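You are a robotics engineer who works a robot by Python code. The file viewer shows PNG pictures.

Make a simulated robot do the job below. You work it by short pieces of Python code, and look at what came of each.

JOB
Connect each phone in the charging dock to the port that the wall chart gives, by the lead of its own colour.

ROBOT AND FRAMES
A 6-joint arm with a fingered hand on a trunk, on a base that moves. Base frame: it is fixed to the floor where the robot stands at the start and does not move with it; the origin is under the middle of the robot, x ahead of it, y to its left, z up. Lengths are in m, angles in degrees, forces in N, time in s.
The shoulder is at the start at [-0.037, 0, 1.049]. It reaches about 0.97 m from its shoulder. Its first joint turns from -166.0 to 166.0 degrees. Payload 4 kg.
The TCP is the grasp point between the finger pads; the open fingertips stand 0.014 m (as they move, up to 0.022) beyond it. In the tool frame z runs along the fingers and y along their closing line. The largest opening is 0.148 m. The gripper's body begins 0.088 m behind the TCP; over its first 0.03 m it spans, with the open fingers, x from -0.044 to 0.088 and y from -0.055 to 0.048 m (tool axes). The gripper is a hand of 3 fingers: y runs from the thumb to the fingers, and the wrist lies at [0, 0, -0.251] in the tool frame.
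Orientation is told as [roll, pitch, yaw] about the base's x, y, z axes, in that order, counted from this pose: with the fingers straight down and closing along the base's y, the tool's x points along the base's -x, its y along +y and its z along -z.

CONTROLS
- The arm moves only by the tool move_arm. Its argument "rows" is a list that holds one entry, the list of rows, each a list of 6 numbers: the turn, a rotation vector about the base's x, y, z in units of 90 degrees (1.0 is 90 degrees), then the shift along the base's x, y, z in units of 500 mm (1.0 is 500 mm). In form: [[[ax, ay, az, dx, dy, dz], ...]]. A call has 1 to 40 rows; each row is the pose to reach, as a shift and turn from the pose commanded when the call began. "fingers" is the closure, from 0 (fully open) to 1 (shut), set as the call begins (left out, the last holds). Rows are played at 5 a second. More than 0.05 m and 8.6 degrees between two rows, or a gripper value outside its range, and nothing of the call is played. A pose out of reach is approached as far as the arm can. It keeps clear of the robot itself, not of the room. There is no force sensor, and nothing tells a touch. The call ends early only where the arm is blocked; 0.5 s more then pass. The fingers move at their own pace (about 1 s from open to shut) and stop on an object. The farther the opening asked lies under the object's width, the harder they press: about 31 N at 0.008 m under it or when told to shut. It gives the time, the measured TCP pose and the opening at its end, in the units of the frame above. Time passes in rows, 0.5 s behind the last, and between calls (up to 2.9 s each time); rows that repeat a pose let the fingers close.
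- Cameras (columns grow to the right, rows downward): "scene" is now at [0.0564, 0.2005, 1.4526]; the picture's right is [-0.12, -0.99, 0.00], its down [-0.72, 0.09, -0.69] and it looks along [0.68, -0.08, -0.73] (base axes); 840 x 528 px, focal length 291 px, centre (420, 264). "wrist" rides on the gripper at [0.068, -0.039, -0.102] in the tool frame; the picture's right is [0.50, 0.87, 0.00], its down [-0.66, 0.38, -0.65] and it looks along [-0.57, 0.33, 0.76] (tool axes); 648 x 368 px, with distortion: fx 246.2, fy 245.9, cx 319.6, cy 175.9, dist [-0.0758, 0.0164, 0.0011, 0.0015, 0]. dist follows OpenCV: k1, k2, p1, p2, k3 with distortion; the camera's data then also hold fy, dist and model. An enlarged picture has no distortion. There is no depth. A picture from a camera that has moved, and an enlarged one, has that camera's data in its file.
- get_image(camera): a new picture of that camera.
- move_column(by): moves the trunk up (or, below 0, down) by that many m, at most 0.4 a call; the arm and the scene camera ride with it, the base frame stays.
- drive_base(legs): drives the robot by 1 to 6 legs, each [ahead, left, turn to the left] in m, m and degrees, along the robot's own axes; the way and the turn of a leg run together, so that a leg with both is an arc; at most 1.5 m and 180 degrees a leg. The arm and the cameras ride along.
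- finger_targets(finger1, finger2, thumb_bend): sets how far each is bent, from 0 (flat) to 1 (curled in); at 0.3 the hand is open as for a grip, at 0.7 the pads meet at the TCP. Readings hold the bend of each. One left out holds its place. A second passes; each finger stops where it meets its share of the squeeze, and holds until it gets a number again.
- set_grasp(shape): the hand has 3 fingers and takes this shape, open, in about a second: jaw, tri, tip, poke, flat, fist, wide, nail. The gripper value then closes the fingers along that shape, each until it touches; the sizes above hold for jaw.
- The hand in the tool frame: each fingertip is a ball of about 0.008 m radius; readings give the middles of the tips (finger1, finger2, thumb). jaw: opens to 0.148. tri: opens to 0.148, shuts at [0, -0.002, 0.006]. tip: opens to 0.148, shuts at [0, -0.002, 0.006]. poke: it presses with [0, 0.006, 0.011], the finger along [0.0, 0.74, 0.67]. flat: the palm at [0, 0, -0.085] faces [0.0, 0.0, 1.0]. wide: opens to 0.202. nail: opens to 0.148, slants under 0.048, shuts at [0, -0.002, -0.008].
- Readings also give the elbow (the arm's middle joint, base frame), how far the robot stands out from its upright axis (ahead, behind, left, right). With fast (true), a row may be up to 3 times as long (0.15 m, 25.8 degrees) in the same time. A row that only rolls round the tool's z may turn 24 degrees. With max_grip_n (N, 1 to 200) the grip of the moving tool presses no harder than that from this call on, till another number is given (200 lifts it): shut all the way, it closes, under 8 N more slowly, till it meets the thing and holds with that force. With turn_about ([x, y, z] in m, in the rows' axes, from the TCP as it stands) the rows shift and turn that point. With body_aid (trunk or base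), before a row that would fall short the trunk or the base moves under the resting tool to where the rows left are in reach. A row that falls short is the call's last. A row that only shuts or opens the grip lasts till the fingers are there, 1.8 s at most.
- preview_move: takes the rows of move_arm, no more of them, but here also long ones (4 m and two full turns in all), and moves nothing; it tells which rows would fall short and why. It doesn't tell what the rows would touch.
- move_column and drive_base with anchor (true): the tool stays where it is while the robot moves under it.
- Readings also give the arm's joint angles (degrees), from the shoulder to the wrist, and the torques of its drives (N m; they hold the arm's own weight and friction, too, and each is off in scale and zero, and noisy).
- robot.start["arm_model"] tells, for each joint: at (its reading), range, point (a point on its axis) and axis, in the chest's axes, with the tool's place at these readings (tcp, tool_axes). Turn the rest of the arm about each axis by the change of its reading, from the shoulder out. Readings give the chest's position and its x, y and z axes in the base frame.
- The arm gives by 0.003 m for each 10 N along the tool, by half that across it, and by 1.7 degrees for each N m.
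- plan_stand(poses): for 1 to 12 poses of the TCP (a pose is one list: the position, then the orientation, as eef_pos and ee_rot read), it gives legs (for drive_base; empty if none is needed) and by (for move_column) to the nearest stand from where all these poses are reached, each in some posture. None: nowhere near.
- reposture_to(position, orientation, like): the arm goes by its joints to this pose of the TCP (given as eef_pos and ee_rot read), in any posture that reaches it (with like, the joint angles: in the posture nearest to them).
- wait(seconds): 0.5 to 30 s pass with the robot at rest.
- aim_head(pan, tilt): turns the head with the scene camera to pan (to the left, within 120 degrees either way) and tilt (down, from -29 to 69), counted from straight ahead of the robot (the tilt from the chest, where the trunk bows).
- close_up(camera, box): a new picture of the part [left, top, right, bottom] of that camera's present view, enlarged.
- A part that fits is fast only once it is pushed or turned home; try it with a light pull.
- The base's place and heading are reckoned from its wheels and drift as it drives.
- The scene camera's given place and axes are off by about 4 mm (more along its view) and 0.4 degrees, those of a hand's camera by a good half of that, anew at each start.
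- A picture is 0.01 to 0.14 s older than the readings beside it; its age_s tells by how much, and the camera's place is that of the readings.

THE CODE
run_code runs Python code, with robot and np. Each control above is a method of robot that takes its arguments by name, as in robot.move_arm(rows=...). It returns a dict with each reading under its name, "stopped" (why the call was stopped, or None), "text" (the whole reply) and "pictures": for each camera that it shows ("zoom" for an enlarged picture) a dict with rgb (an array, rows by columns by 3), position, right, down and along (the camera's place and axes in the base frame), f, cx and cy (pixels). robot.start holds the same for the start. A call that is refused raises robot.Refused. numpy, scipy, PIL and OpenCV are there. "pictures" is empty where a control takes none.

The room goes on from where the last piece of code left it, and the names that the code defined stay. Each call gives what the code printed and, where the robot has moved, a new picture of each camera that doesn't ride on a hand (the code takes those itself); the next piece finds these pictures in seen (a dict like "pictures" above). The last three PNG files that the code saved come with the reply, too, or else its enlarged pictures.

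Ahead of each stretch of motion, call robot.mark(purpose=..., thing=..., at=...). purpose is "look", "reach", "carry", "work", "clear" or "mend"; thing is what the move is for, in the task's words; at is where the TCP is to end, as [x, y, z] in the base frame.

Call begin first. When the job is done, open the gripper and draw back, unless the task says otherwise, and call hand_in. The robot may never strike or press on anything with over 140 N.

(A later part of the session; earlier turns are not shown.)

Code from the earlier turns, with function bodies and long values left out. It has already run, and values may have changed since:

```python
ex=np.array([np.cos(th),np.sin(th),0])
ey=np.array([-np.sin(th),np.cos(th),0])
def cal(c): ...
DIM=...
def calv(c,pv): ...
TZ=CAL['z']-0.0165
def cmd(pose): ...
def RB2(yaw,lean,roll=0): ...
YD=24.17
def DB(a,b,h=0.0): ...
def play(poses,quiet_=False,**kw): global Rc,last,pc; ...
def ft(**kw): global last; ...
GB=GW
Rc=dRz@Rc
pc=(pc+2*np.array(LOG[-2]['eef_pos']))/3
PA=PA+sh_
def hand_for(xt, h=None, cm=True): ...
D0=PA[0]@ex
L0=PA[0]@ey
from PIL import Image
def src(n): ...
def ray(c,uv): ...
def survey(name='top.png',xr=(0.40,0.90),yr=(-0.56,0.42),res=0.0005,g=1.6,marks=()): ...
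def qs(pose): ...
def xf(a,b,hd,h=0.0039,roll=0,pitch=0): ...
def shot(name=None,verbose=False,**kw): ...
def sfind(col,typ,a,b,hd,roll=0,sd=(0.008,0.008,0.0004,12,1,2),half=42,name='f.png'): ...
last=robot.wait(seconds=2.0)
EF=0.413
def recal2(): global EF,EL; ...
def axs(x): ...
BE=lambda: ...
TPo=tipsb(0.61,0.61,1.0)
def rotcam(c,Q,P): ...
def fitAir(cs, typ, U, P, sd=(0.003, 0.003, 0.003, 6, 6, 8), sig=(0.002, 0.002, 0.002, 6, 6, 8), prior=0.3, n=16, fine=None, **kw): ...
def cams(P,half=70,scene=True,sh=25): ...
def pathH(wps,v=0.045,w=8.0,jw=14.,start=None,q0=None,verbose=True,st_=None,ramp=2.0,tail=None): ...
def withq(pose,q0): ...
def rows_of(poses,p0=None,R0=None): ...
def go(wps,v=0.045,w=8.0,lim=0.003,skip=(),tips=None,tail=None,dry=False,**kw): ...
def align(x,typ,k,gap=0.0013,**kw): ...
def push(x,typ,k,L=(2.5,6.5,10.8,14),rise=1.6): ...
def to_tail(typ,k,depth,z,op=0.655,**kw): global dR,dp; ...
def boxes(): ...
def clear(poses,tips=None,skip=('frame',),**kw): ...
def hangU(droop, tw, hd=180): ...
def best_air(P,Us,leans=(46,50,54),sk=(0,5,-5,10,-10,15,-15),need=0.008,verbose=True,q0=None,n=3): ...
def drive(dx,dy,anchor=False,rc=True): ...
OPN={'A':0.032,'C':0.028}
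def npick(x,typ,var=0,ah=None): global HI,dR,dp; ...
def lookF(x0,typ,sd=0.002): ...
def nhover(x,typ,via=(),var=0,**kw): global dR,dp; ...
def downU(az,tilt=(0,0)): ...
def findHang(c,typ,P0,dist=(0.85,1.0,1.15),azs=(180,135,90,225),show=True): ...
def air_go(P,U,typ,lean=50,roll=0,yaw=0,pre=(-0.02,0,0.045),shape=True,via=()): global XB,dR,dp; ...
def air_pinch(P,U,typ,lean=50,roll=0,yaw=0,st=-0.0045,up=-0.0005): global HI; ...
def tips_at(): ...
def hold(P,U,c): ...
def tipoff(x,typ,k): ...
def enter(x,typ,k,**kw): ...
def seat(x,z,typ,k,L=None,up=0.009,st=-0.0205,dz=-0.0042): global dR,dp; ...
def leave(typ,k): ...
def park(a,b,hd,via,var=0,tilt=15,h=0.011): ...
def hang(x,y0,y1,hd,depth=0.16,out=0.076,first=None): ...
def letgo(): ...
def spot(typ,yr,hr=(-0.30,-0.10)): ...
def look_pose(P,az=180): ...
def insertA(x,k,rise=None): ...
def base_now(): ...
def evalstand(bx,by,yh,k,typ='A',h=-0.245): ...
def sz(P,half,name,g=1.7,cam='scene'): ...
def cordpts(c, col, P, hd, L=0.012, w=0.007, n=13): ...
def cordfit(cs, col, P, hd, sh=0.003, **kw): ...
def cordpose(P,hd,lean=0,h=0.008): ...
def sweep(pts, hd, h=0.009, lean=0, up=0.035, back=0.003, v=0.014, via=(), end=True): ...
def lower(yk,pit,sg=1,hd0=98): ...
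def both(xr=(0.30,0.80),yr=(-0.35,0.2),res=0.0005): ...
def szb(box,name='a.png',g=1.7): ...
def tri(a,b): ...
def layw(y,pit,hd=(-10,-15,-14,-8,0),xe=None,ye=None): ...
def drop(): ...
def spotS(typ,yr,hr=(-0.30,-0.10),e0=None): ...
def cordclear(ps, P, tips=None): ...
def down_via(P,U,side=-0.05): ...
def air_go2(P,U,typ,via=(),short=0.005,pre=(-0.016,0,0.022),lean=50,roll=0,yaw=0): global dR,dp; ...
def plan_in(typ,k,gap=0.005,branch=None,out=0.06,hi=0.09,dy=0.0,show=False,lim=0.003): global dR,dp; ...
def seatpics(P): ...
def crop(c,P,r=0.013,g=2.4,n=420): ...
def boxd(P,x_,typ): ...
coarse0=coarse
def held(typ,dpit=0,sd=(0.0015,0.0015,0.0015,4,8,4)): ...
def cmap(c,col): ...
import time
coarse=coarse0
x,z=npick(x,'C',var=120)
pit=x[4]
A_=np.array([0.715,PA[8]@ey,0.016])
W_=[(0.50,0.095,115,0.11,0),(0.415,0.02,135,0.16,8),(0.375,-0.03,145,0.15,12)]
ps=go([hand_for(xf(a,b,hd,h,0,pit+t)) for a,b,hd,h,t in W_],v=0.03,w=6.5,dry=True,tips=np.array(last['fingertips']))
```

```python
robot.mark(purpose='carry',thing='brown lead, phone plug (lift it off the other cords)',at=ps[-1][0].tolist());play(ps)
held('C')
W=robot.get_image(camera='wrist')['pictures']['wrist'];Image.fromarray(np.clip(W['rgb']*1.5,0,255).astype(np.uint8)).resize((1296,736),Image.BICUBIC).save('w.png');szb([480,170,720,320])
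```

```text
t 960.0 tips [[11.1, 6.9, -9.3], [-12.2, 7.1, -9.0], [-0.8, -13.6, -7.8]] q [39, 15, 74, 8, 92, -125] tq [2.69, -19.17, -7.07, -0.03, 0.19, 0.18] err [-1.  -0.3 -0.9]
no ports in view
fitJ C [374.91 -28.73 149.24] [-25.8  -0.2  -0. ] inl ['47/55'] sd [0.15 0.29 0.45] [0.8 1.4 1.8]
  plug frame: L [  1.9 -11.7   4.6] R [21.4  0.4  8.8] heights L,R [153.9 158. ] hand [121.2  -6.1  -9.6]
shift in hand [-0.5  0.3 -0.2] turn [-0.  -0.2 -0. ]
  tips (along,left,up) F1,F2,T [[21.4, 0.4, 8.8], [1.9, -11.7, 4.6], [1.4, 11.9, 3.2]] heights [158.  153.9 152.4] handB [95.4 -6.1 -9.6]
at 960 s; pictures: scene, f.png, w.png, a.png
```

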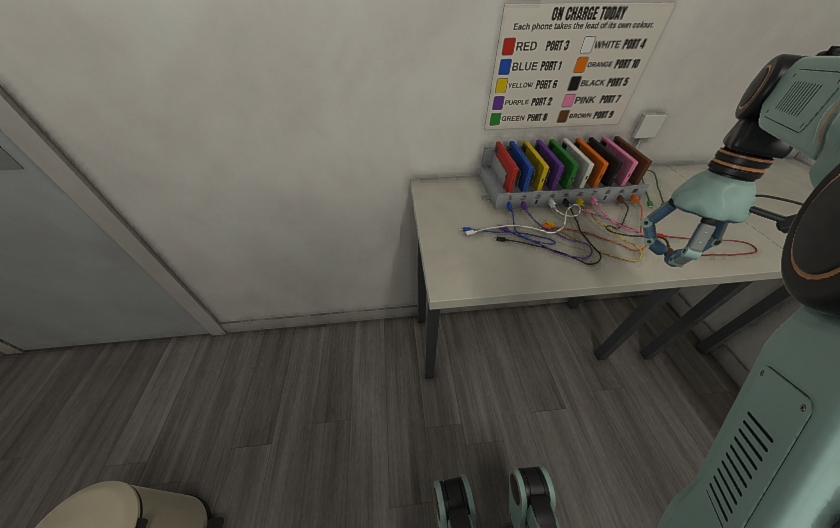

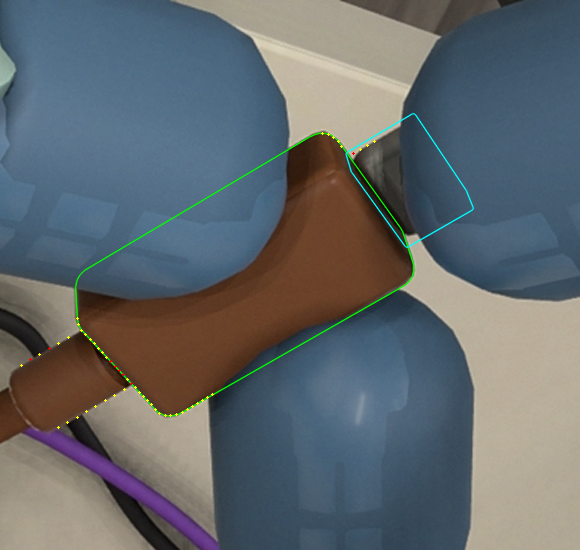

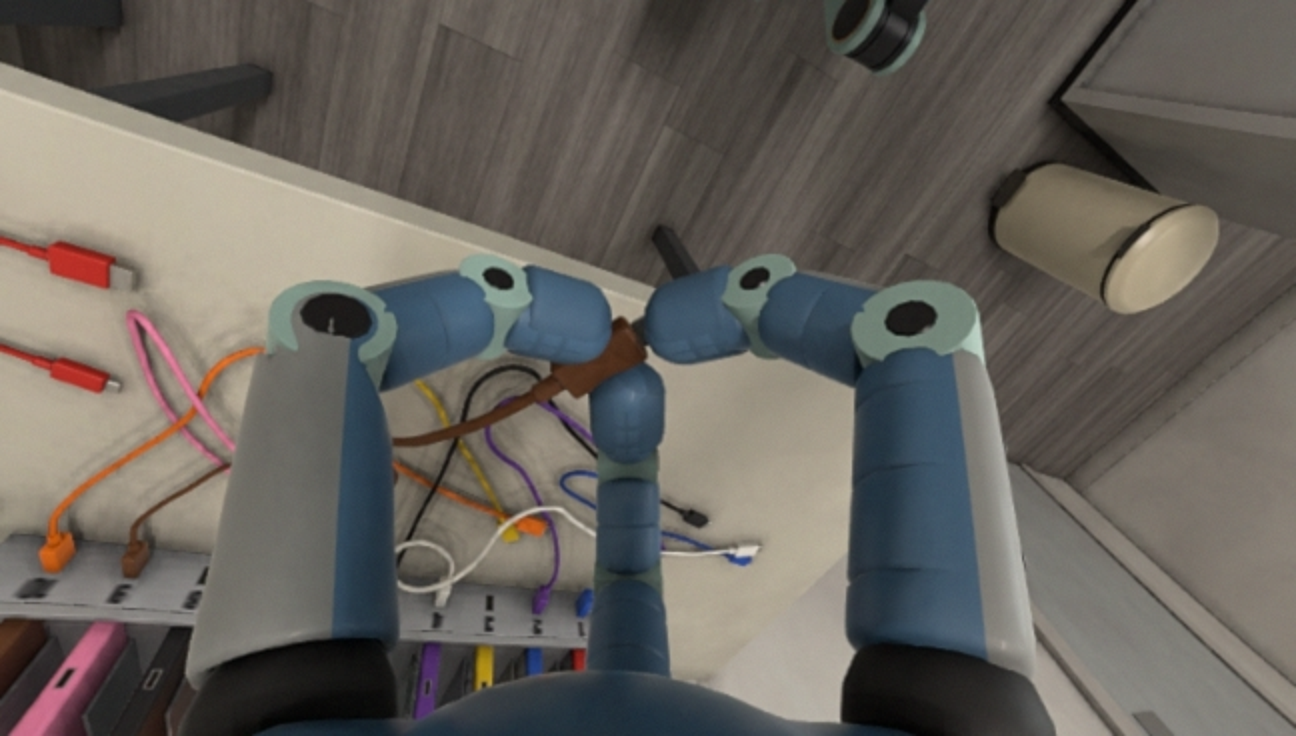

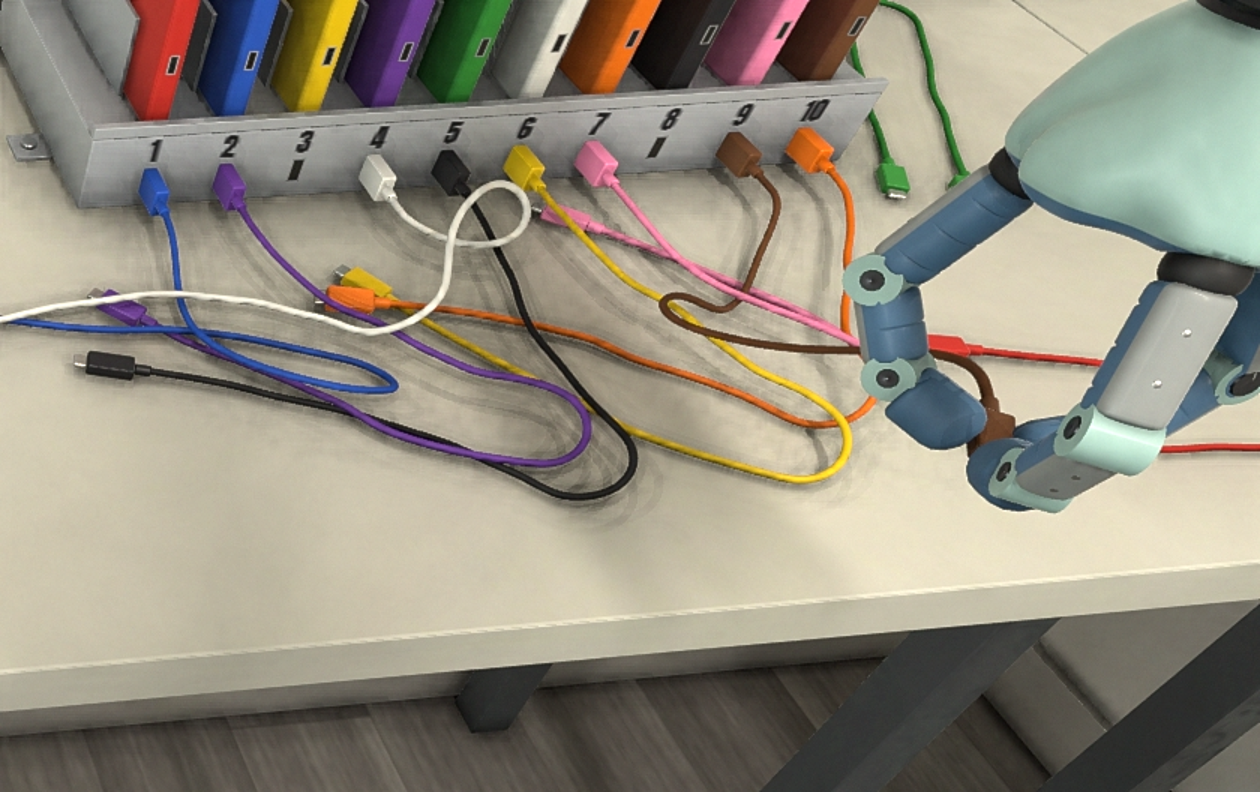

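```python
def lowerC(yk,hd,pit,h=-0.095,pre=()):
    w=list(pre)+[hand_for(xf(0.352,yk,hd,0.045,0,pit+22)),hand_for(xf(0.352,yk,hd,-0.03,0,pit+32)),hand_for(xf(0.372,yk,hd,h,0,pit+42))]
    return go(w,v=0.03,w=6.5,dry=True,tips=np.array(last['fingertips']),lim=0.006)
ps=lowerC(-0.065,160,pit)
robot.mark(purpose='carry',thing='brown lead, phone plug (hang it over the edge to grip it by its faces)',at=ps[-1][0].tolist());play(ps)
held('C');szb([480,170,720,320],'b.png')
letgo()
W=robot.get_image(camera='wrist')['pictures']['wrist'];Image.fromarray(np.clip(W['rgb']*1.5,0,255).astype(np.uint8)).resize((1296,736),Image.BICUBIC).save('w.png');szb([480,170,760,345]);print(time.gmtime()[3:5])
```

```text
rows 11 way [[39, 15, 74, 8, 93, -125], [39, 26, 76, 2, 89, -141], [37, 37, 71, -1, 92, -138], [34, 52, 55, -3, 102, -136]] J2min 15 J3 55 76 |J5|min 89
clearance {'table': (-50.4, 'body', 10)}
Traceback (most recent call last):
  File "code561", line 4, in <module>
    ps=lowerC(-0.065,160,pit)
  File "code561", line 3, in lowerC
    return go(w,v=0.03,w=6.5,dry=True,tips=np.array(last['fingertips']),lim=0.006)
  File "code424", line 21, in go
    if bad: raise RuntimeError('clearance '+str(bad))
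            ^^^^^^^^^^^^^^^^^^^^^^^^^^^^^^^^^^^^^^^^^
RuntimeError: clearance {'table': (np.float64(-0.05041387184168639), np.str_('body'), 10)}
at 960 s; pictures: none, as the robot has not moved
```

```python
def lowerC(yk,hd,pit,h=-0.095,pre=()):
    w=list(pre)+[hand_for(xf(0.358,yk,hd,0.045,0,pit-5)),hand_for(xf(0.355,yk,hd,-0.03,0,pit-20)),hand_for(xf(0.372,yk,hd,h,0,pit-34))]
    return go(w,v=0.03,w=6.5,dry=True,tips=np.array(last['fingertips']),lim=0.006)
def wpic(name='w.png',g=1.5):
    W=robot.get_image(camera='wrist')['pictures']['wrist'];Image.fromarray(np.clip(W['rgb']*g,0,255).astype(np.uint8)).resize((1296,736),Image.BICUBIC).save(name)
ps=lowerC(-0.065,160,pit)
robot.mark(purpose='carry',thing='brown lead, phone plug (hang it over the edge to grip it by its faces)',at=ps[-1][0].tolist());play(ps)
szb([480,170,760,345],'b.png')
letgo();wpic();szb([480,170,760,345]);print(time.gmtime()[3:5])
```

```text
rows 25 way [[39, 15, 74, 8, 93, -125], [44, 10, 100, 14, 56, -150], [45, 10, 119, -140, -28, 4], [44, 19, 128, -66, -23, -70]] J2min 1 J3 74 132 |J5|min 1
clearance all > 12 mm
t 965.7 tips [[9.5, 5.7, -10.1], [-11.7, 7.1, -8.5], [-0.3, -13.6, -8.5]] q [44, 19, 128, -66, -23, -71] tq [2.94, -15.85, -4.07, 0.39, -0.3, 0.04] err [-1.  -0.7 -0.5]
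t 967.2 tips [[28.5, 15.7, -7.3], [-29.6, 17.2, -7.0], [0.4, -32.6, -6.1]] q [44, 19, 128, -66, -23, -71] tq [3.17, -16.18, -4.56, 0.33, -0.27, 0.09] err [-0.9 -0.6 -0.6]
(13, 48)
at 968 s; pictures: scene, b.png, w.png, a.png
```

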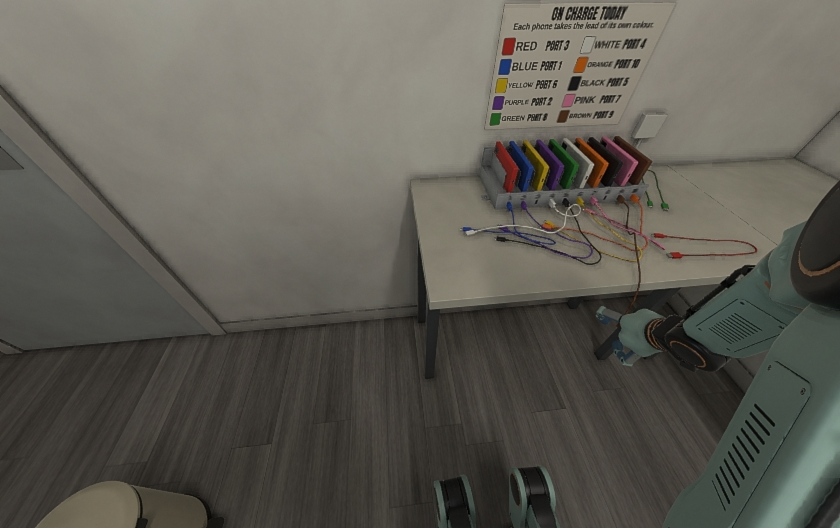

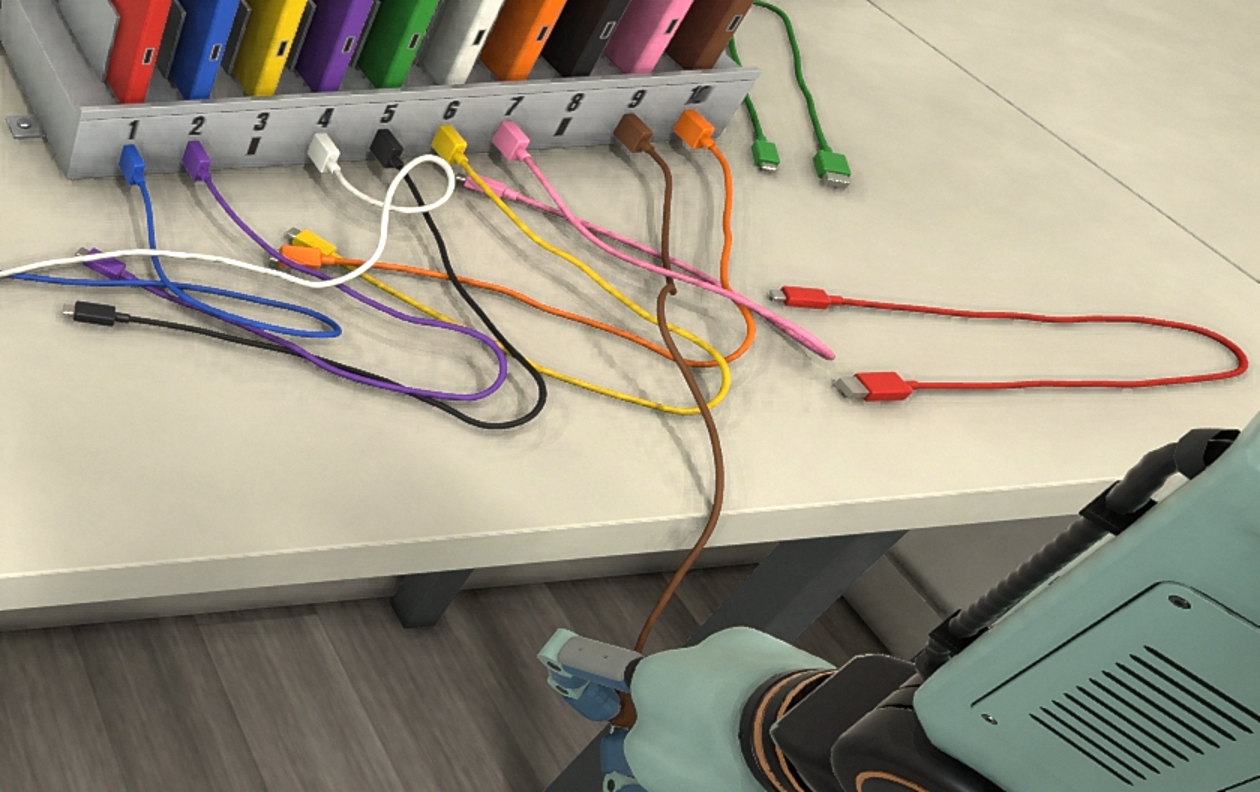

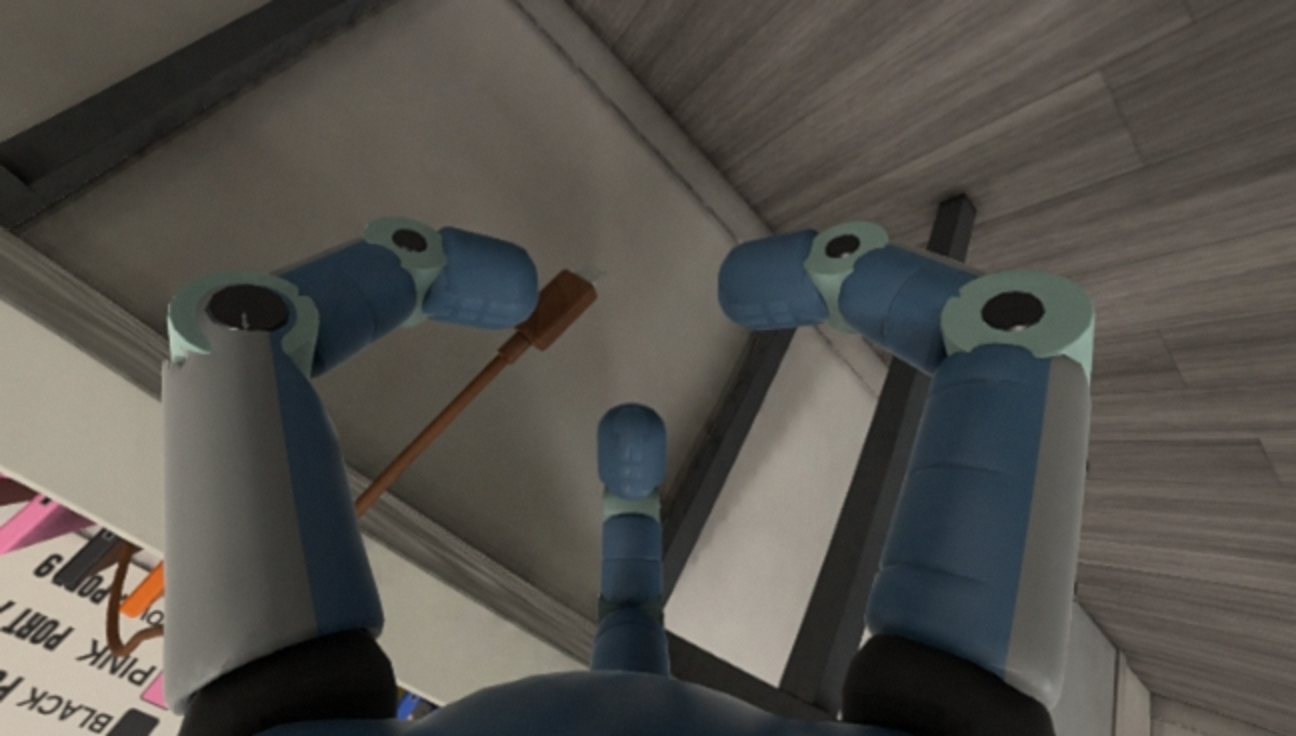

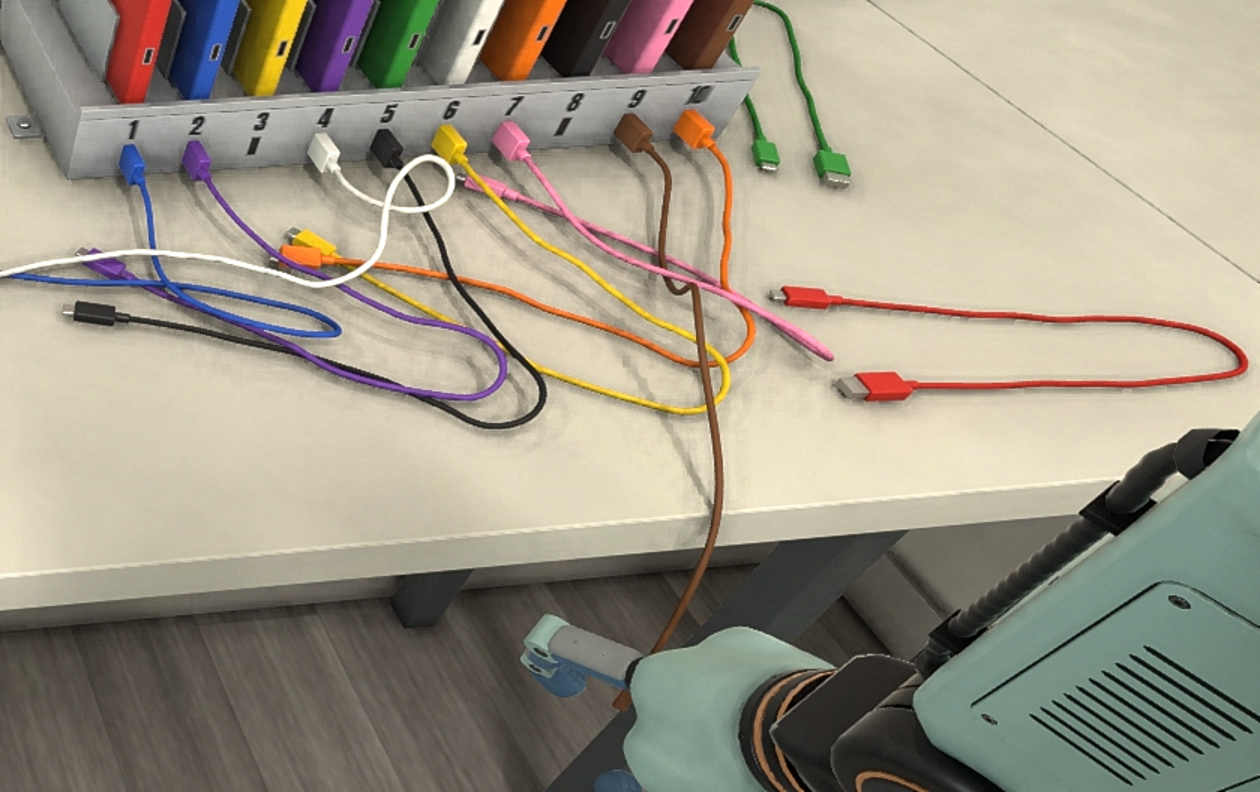

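```python
Pd,Ud=spot('C',(-0.12,-0.02),hr=(-0.16,-0.06))
cs=cams(Pd);Pd,Ud=fitAir(cs,'C',Ud,Pd,sd=(0.006,0.006,0.006,10,10,14))
HANG={'brown':(Pd.copy(),Ud.copy())}
survey('top.png',xr=(0.40,0.75),yr=(-0.40,0.0),res=0.0004)
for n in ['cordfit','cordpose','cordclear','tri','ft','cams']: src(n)
```

```text
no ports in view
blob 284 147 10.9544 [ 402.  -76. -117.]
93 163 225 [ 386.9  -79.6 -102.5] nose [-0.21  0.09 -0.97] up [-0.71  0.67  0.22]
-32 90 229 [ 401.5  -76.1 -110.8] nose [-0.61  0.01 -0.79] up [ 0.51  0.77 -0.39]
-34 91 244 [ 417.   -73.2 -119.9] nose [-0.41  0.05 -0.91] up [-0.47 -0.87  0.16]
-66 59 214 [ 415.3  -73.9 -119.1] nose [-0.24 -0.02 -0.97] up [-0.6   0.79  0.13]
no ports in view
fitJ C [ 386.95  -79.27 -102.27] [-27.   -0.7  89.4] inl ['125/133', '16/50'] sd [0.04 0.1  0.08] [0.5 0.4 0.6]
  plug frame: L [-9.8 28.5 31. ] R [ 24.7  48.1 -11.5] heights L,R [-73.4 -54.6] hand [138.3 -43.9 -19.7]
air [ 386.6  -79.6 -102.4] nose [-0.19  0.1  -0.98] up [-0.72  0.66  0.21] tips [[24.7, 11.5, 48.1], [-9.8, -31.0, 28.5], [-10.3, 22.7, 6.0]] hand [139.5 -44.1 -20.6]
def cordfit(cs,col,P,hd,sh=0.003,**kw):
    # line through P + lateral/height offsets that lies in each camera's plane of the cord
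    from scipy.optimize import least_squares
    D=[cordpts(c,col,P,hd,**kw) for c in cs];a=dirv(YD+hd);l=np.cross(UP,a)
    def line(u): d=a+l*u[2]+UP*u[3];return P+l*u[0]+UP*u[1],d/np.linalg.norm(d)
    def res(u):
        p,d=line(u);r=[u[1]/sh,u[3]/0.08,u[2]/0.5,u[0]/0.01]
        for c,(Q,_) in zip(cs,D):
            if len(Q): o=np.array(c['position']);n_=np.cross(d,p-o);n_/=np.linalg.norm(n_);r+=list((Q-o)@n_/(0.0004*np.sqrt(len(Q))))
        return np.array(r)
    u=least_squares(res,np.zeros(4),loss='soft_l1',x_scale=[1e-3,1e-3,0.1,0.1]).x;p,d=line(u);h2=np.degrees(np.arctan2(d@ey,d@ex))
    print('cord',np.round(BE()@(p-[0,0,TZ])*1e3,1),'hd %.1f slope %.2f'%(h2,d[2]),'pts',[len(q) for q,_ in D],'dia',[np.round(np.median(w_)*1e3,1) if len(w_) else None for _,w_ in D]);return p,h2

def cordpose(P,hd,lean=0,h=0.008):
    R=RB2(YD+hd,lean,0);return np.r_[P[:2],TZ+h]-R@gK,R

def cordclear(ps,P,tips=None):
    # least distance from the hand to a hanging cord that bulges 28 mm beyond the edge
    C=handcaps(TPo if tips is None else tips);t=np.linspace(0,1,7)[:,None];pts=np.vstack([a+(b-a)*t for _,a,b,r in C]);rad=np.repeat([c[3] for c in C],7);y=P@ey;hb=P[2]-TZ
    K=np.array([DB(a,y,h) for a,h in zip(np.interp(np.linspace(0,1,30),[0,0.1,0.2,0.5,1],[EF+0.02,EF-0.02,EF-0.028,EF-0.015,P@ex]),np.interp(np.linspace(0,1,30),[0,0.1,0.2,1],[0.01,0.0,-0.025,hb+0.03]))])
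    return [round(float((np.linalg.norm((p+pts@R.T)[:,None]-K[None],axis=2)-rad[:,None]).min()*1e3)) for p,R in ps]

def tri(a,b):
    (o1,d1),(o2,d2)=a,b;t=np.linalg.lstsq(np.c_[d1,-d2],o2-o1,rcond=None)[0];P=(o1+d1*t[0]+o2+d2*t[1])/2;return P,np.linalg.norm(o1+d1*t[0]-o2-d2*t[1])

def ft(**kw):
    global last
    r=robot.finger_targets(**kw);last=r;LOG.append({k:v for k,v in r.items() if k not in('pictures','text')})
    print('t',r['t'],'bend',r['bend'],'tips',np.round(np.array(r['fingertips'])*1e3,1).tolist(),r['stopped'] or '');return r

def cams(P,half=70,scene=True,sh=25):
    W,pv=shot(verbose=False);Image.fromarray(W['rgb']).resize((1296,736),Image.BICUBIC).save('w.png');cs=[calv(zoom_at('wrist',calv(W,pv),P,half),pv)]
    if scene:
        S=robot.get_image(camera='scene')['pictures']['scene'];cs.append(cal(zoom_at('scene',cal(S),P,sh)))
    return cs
at 968 s; pictures: w.png, f.png, top.png
```

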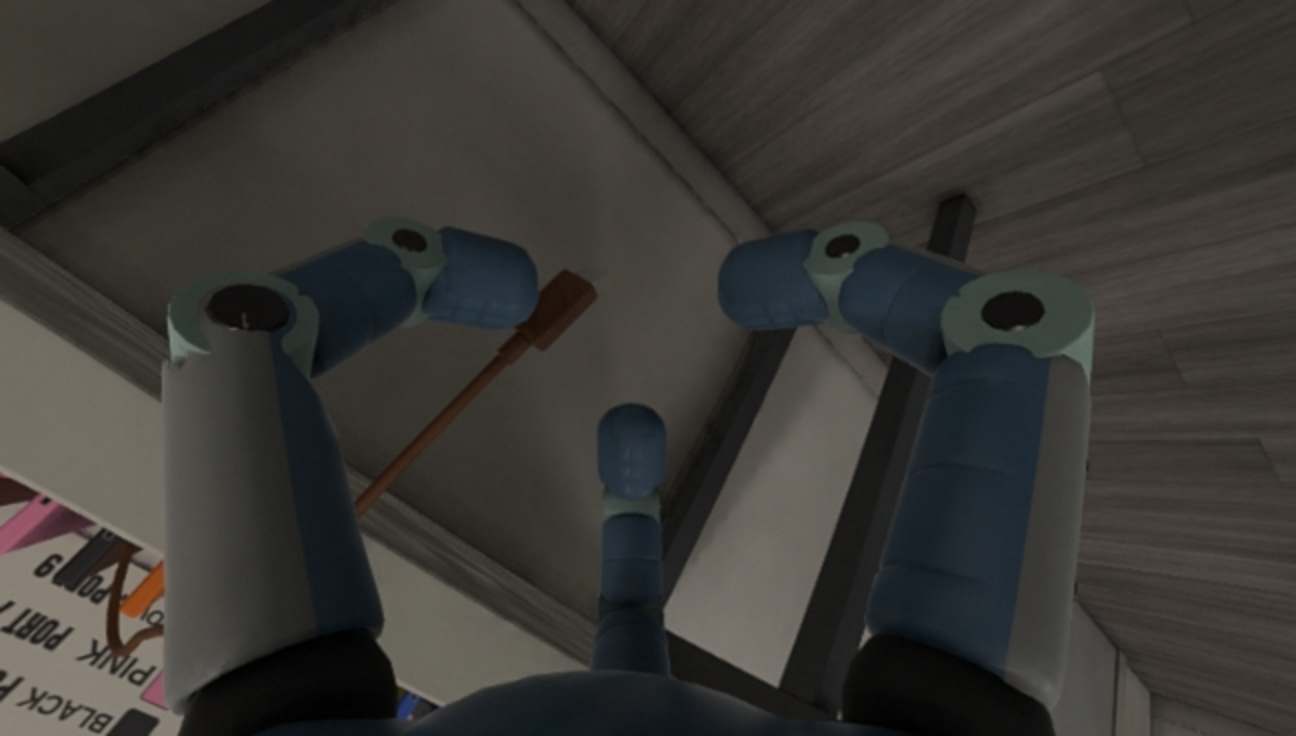

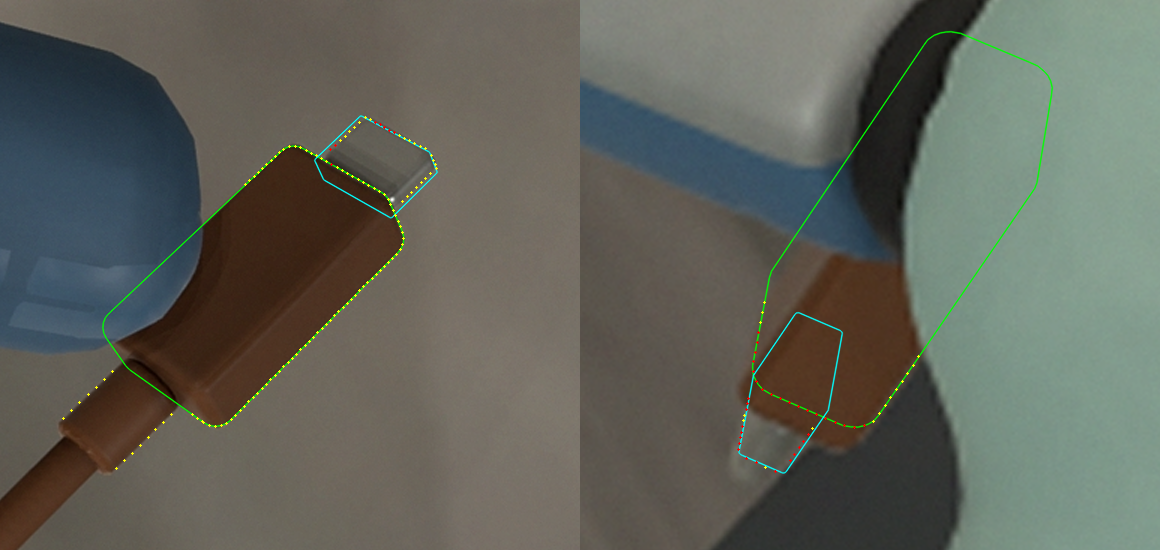

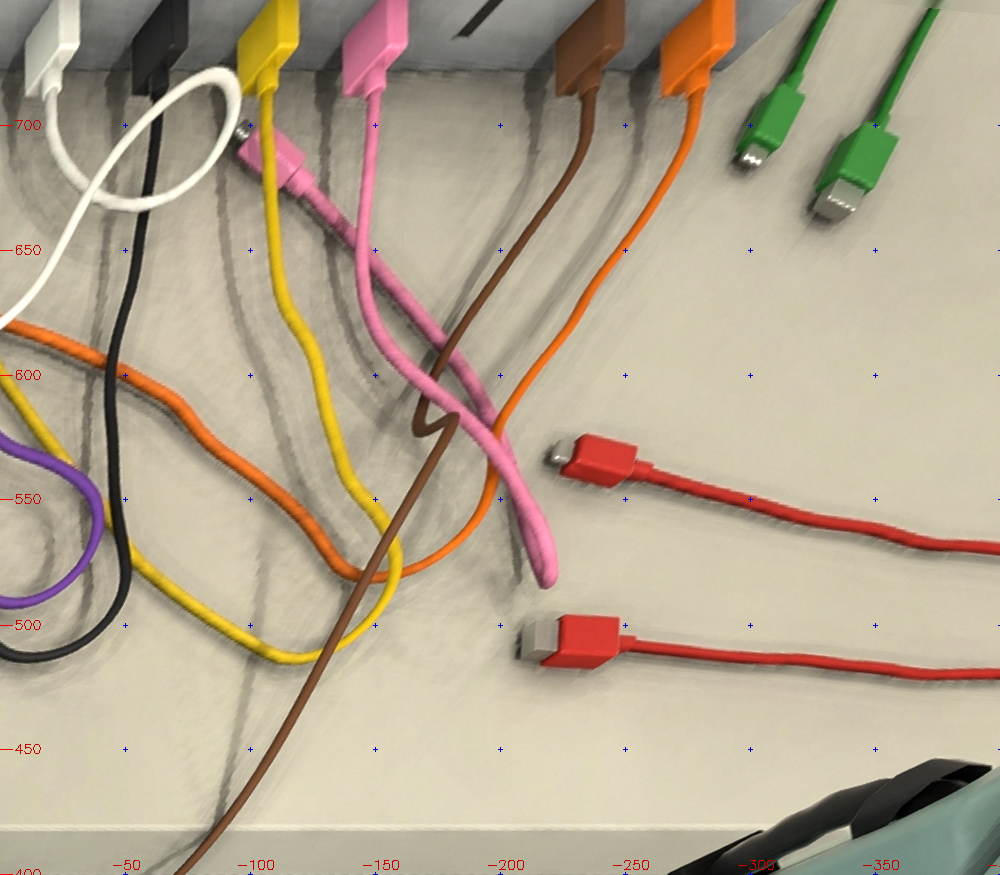

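```python
print(base_now())
R1=RB2(YD+197,0,0);G0=pc+Rc@GB
tg=(DB(0.42,0.135,0.13)-R1@GB,R1);print(qs(tg))
ps=go([(pc-Rc[:,2]*0.04,Rc),DB(0.335,0.02,0.03),tg],dry=True,tips=np.array(last['fingertips']))
print(cordclear(ps,HANG['brown'][0],np.array(last['fingertips'])));print(np.round(pathH.q).astype(int))
```

```text
(np.float64(-0.027863608671373632), np.float64(0.2422287953811612))
[[17, 1, 92, 4, 73, -34]]
rows 17 way [[44, 19, 128, -66, -23, -70], [46, 12, 131, -76, -23, -62], [17, 1, 92, 4, 73, -34]] J2min -18 J3 92 142 |J5|min 0
clearance all > 12 mm
[20, 37, 58, 80, 104, 129, 149, 163, 176, 186, 196, 205, 209, 210, 210, 210, 210]
[[ 45  17 129 -69 -23 -68]
 [ 46  12 131 -76 -23 -62]
 [ 46   4 136 -76 -22 -55]
 [ 43  -4 140 -75 -16 -50]
 [ 35 -12 142 -71  -7 -44]
 [ 26 -17 141 -63   6 -40]
 [ 18 -18 137 -55  17 -38]
 [ 13 -17 132 -47  27 -36]
 [ 10 -16 127 -40  34 -36]
 [  9 -14 122 -33  41 -35]
 [  9 -12 117 -27  47 -35]
 [  9  -9 111 -20  53 -34]
 [ 11  -7 106 -14  58 -34]
 [ 12  -4 101  -8  63 -34]
 [ 14  -1  97  -2  69 -34]
 [ 16   1  93   3  72 -34]
 [ 17   1  92   4  73 -34]]
at 968 s; pictures: scene
```

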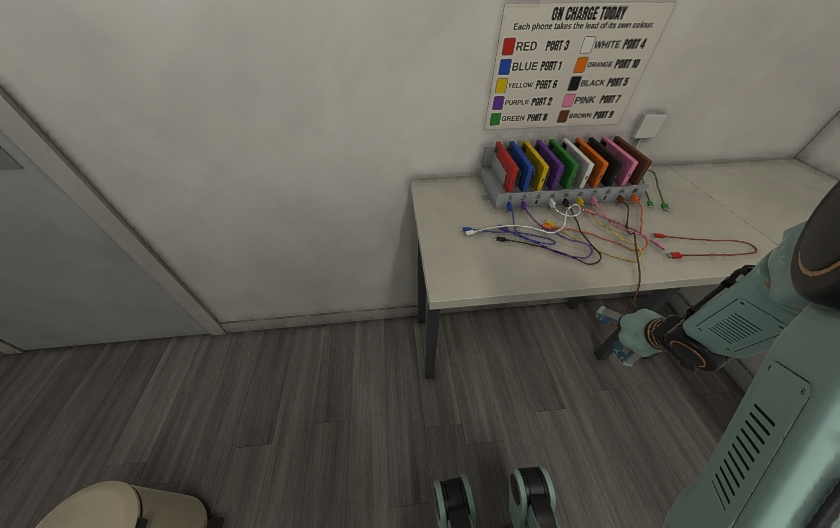

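```python
robot.mark(purpose='reach',thing='pink lead (its strand is looped round two others)',at=DB(0.56,-0.207,0.13).tolist());play(ps)
drive(0.138,-0.342);recal2();print(EF,D0,L0,YD)
ft(finger1=0.62,finger2=0.62,thumb_bend=1.0)
wpic();survey('top.png',xr=(0.40,0.80),yr=(-0.45,0.0),res=0.0004);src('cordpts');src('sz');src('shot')
```

```text
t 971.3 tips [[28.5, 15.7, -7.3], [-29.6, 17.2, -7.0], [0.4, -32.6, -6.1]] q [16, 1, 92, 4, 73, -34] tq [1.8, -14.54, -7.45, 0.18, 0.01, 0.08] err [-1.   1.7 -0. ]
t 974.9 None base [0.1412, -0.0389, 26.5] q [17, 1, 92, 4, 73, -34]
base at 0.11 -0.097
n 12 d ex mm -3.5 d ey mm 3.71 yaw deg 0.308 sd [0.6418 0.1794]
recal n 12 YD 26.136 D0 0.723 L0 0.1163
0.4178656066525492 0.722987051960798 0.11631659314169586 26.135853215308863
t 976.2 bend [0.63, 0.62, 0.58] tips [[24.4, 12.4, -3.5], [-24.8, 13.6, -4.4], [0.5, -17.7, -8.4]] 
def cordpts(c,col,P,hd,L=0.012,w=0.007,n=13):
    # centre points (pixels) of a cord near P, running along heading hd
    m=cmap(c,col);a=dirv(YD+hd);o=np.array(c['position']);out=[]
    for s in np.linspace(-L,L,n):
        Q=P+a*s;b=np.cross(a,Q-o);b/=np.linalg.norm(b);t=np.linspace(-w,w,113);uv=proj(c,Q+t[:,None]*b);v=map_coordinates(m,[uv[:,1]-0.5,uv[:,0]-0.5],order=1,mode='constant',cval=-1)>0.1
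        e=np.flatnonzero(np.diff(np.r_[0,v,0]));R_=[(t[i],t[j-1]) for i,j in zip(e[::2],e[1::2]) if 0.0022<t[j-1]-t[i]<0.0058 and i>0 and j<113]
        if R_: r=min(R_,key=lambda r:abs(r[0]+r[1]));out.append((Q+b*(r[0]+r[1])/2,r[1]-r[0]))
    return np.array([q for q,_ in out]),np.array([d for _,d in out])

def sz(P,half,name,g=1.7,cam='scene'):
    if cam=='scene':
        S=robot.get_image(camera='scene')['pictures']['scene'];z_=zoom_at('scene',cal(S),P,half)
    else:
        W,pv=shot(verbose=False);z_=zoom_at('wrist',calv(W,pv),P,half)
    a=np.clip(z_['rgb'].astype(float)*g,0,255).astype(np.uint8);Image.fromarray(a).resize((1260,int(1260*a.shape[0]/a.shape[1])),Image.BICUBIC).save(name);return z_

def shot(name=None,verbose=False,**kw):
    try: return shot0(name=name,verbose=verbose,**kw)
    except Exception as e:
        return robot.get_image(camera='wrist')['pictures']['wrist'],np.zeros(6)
at 976 s; pictures: scene, w.png, top.png
```

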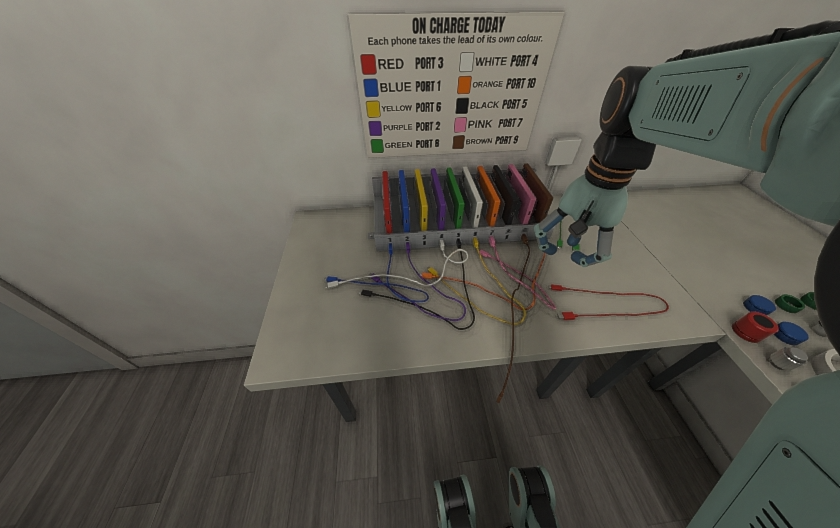

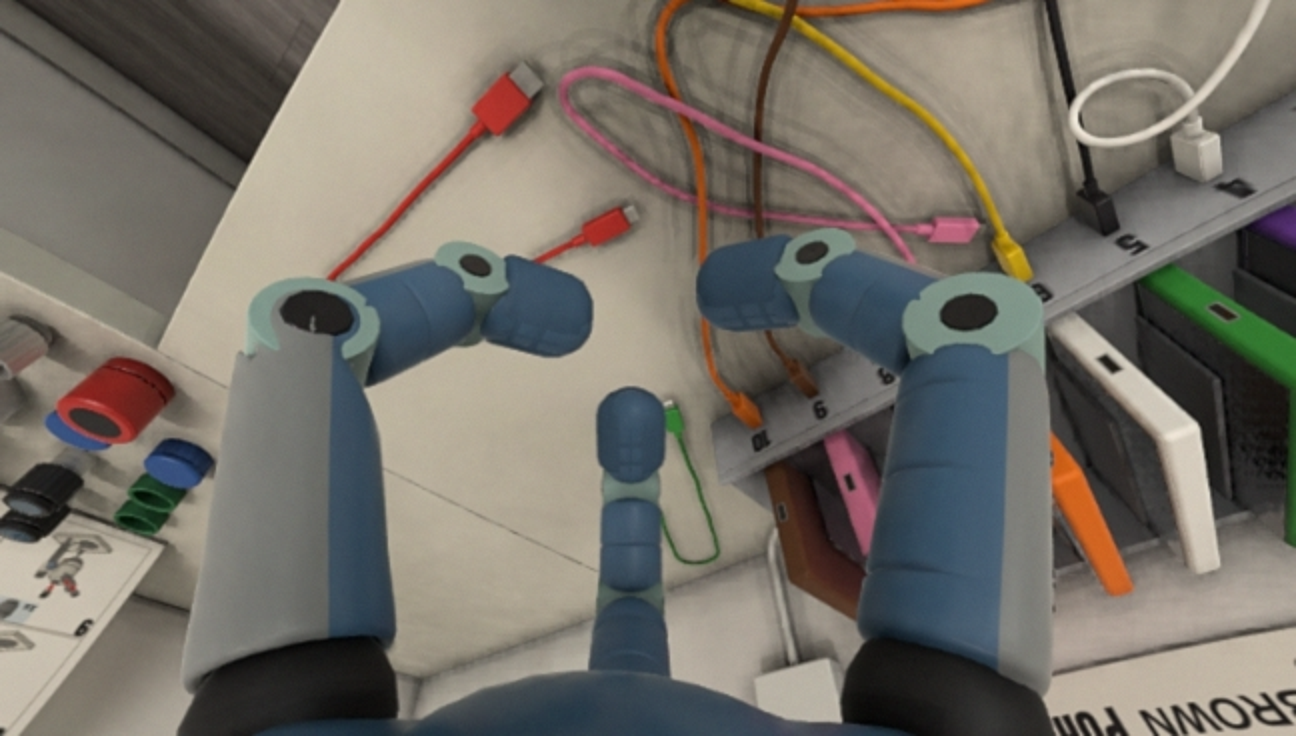

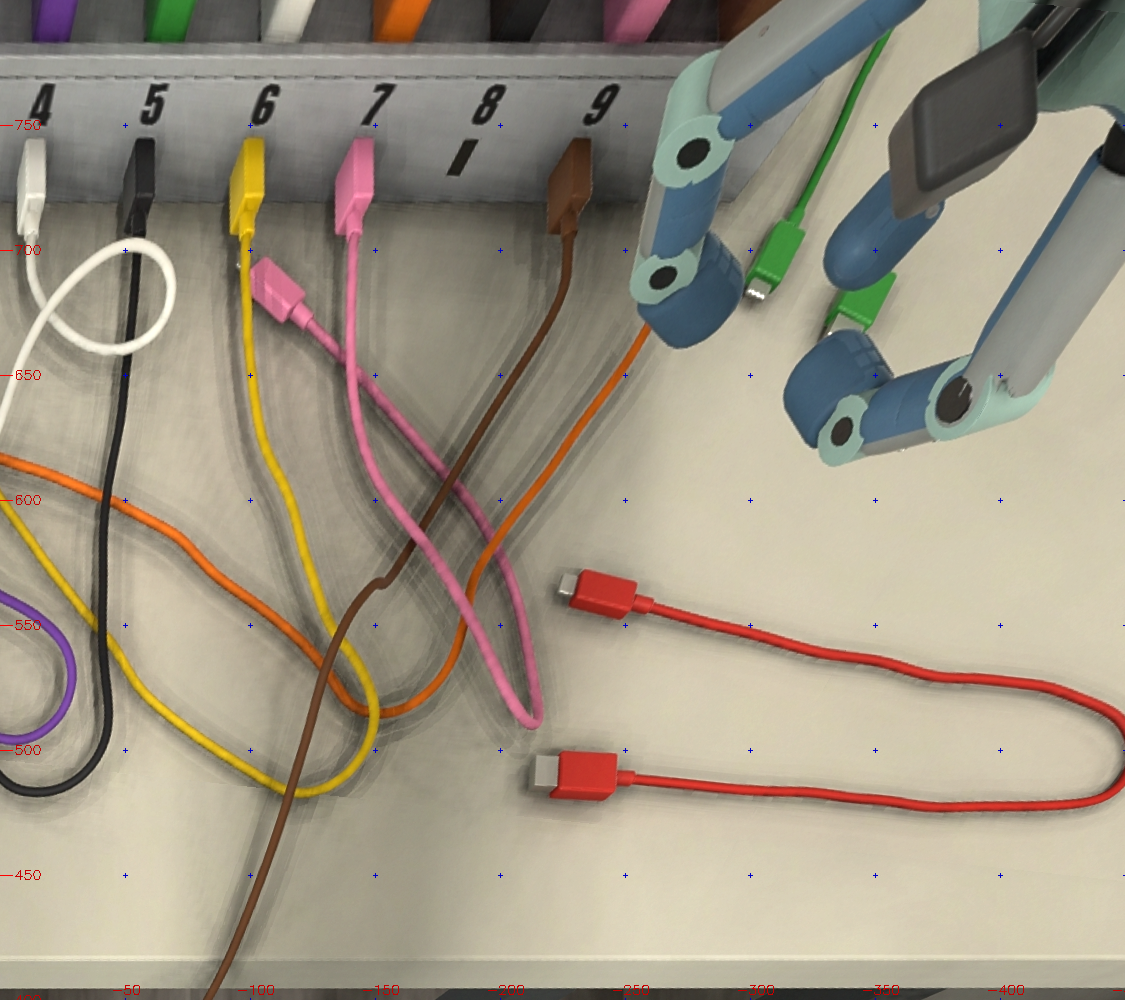

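```python
CUR='pink'
W,pv=shot(verbose=False);Wc=calv(W,pv);S=robot.get_image(camera='scene')['pictures']['scene'];Sc=cal(S)
def strand(uvs,poly,hs=np.arange(0,0.06,0.0005),h0=0.004):
    # wrist pixels (of the doubled picture) against a polyline read in the ortho picture
    poly=np.array(poly,float);T=np.vstack([np.linspace(a,b,30) for a,b in zip(poly,poly[1:])])*1e-3;os=np.array(Sc['position']);out=[]
    for uv in uvs:
        o,d=ray(Wc,(uv[0]/2,uv[1]/2));best=None
        for h in hs:
            P=o+d*(TZ+h-o[2])/d[2];Q=os+(P-os)*(TZ+h0-os[2])/(P[2]-os[2]);e=np.linalg.norm(T-[Q@ex,Q@ey],axis=1).min()
            if best is None or e<best[0]: best=(e,P)
        print(np.round(BE()@(best[1]-[0,0,TZ])*1e3,1),round(best[0]*1e3,1));out.append(best[1])
    return out
px=lambda u,v:(800-v*0.4,-u*0.4)
PK=strand([(620,78),(660,99),(720,128),(790,157),(850,194),(885,228)],[px(*p) for p in[(351,300),(352,390),(362,450),(385,500),(420,542),(455,592),(480,640),(500,690),(522,720)]])
```

```text
[ 516.4 -187.4   22. ] 0.2
[ 533.1 -181.1   21.5] 0.1
[ 560.1 -170.5   16.5] 0.2
[ 595.9 -154.9    6. ] 0.2
[ 632.2 -142.4    4.5] 0.2
[ 657.3 -137.7   10. ] 0.3
at 976 s; pictures: none, as the robot has not moved
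```

```python
dp,dR=np.array([0,0,0.001]),np.eye(3);gK=np.array([0,0.0045,0.006])
P=(PK[0]*0.3+PK[1]*0.7);hd=200
a=cmd(cordpose(P,hd,0,0.05));b=cmd(cordpose(P,hd,0,0.0145))
ps=go([a,b],dry=True,tips=TPo,tail=3);robot.mark(purpose='reach',thing='pink lead, its cord',at=b[0].tolist());play(ps,max_grip_n=13)
wpic('b.png');print(last['bend'])
```

```text
rows 6 way [[17, 1, 92, 4, 73, -34], [13, 1, 106, 4, 60, -34], [13, 3, 109, 4, 54, -35]] J2min 0 J3 92 109 |J5|min 54
clearance {'table': (7.7, 'F2tip', 5)}
t 977.9 tips [[16.8, 10.0, 3.0], [-16.7, 10.0, 3.1], [-0.6, 23.6, -36.8]] q [13, 3, 109, 4, 54, -34] tq [1.46, -15.29, -6.97, 0.11, 0.01, 0.08] err [ 1.  -0.7  0.3]
[0.65, 0.65, 1.0]
at 978 s; pictures: scene, b.png
```

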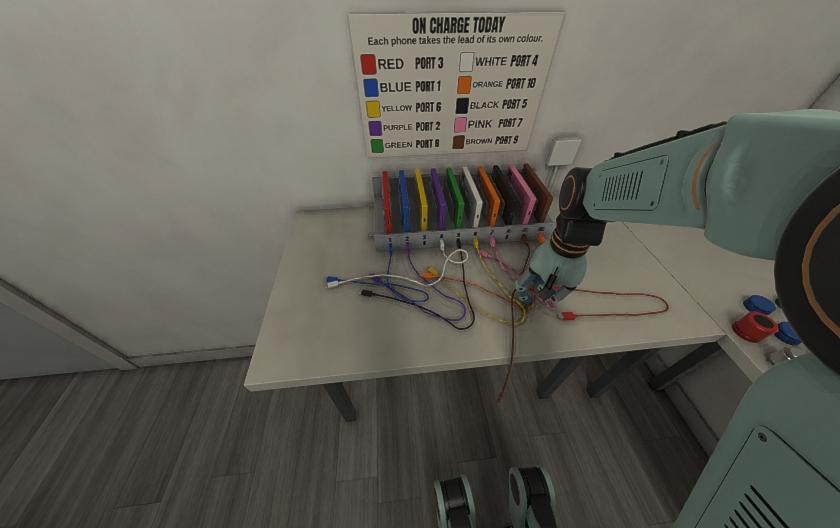

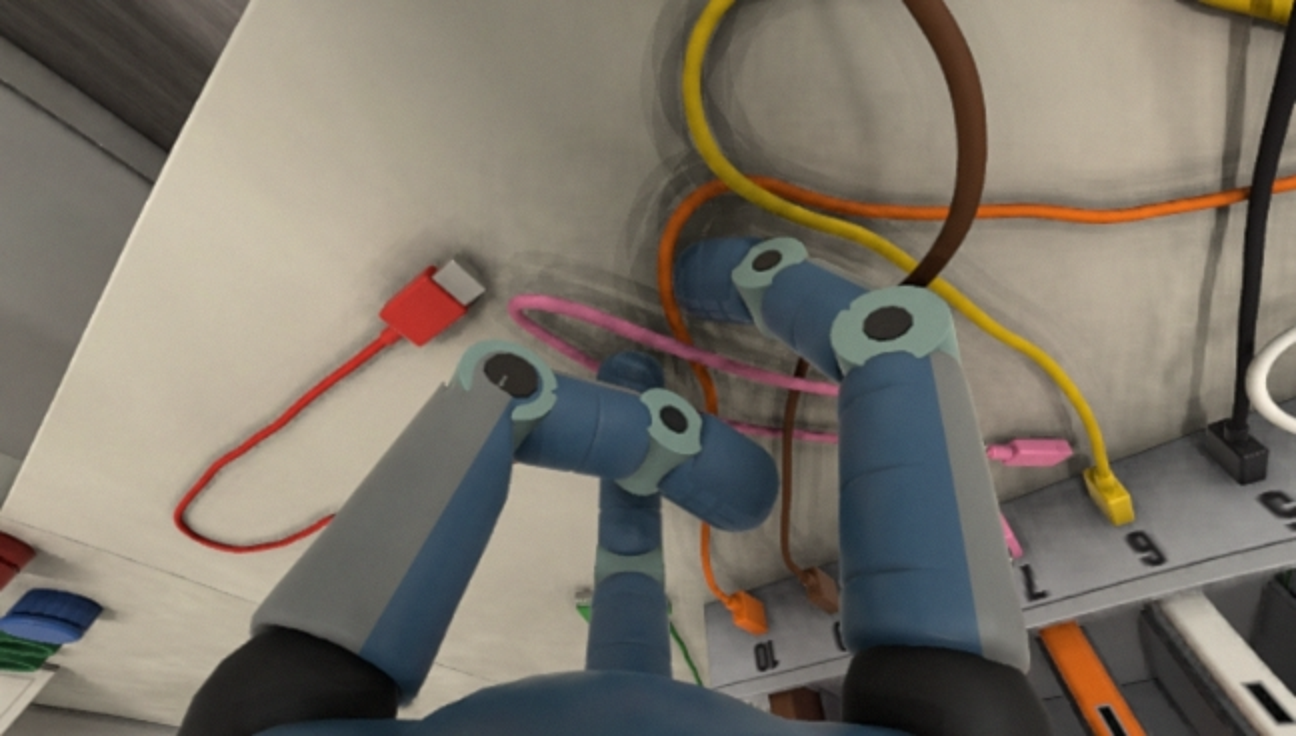

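```python
ft(finger1=0.705,finger2=0.705);wpic('b.png')
R1=Rc.copy();tg=(DB(0.54,-0.185,0.13)-R1@GB,R1)
ps=go([tg],v=0.025,dry=True,tips=np.array(last['fingertips']));robot.mark(purpose='carry',thing='pink lead, draw it out from under the other cords',at=tg[0].tolist());play(ps)
wpic();szb([420,190,660,340])
```

```text
t 979.5 bend [0.7, 0.69, 1.0] tips [[7.2, 4.2, 5.9], [-7.9, 4.8, 6.5], [0.3, 27.3, -38.5]] 
rows 7 way [[13, 3, 109, 4, 54, -35], [14, -1, 96, 3, 72, -35]] J2min -1 J3 96 109 |J5|min 54
clearance {'table': (8.9, 'F2tip', 0)}
t 981.4 tips [[7.0, 4.8, 6.1], [-8.6, 5.2, 6.7], [0.1, 27.2, -41.5]] q [14, -2, 96, 3, 72, -34] tq [1.37, -14.39, -7.66, 0.07, 0.34, 0.14] err [ 1.3 -0.9 -0.8]
at 983 s; pictures: scene, b.png, w.png, a.png
```

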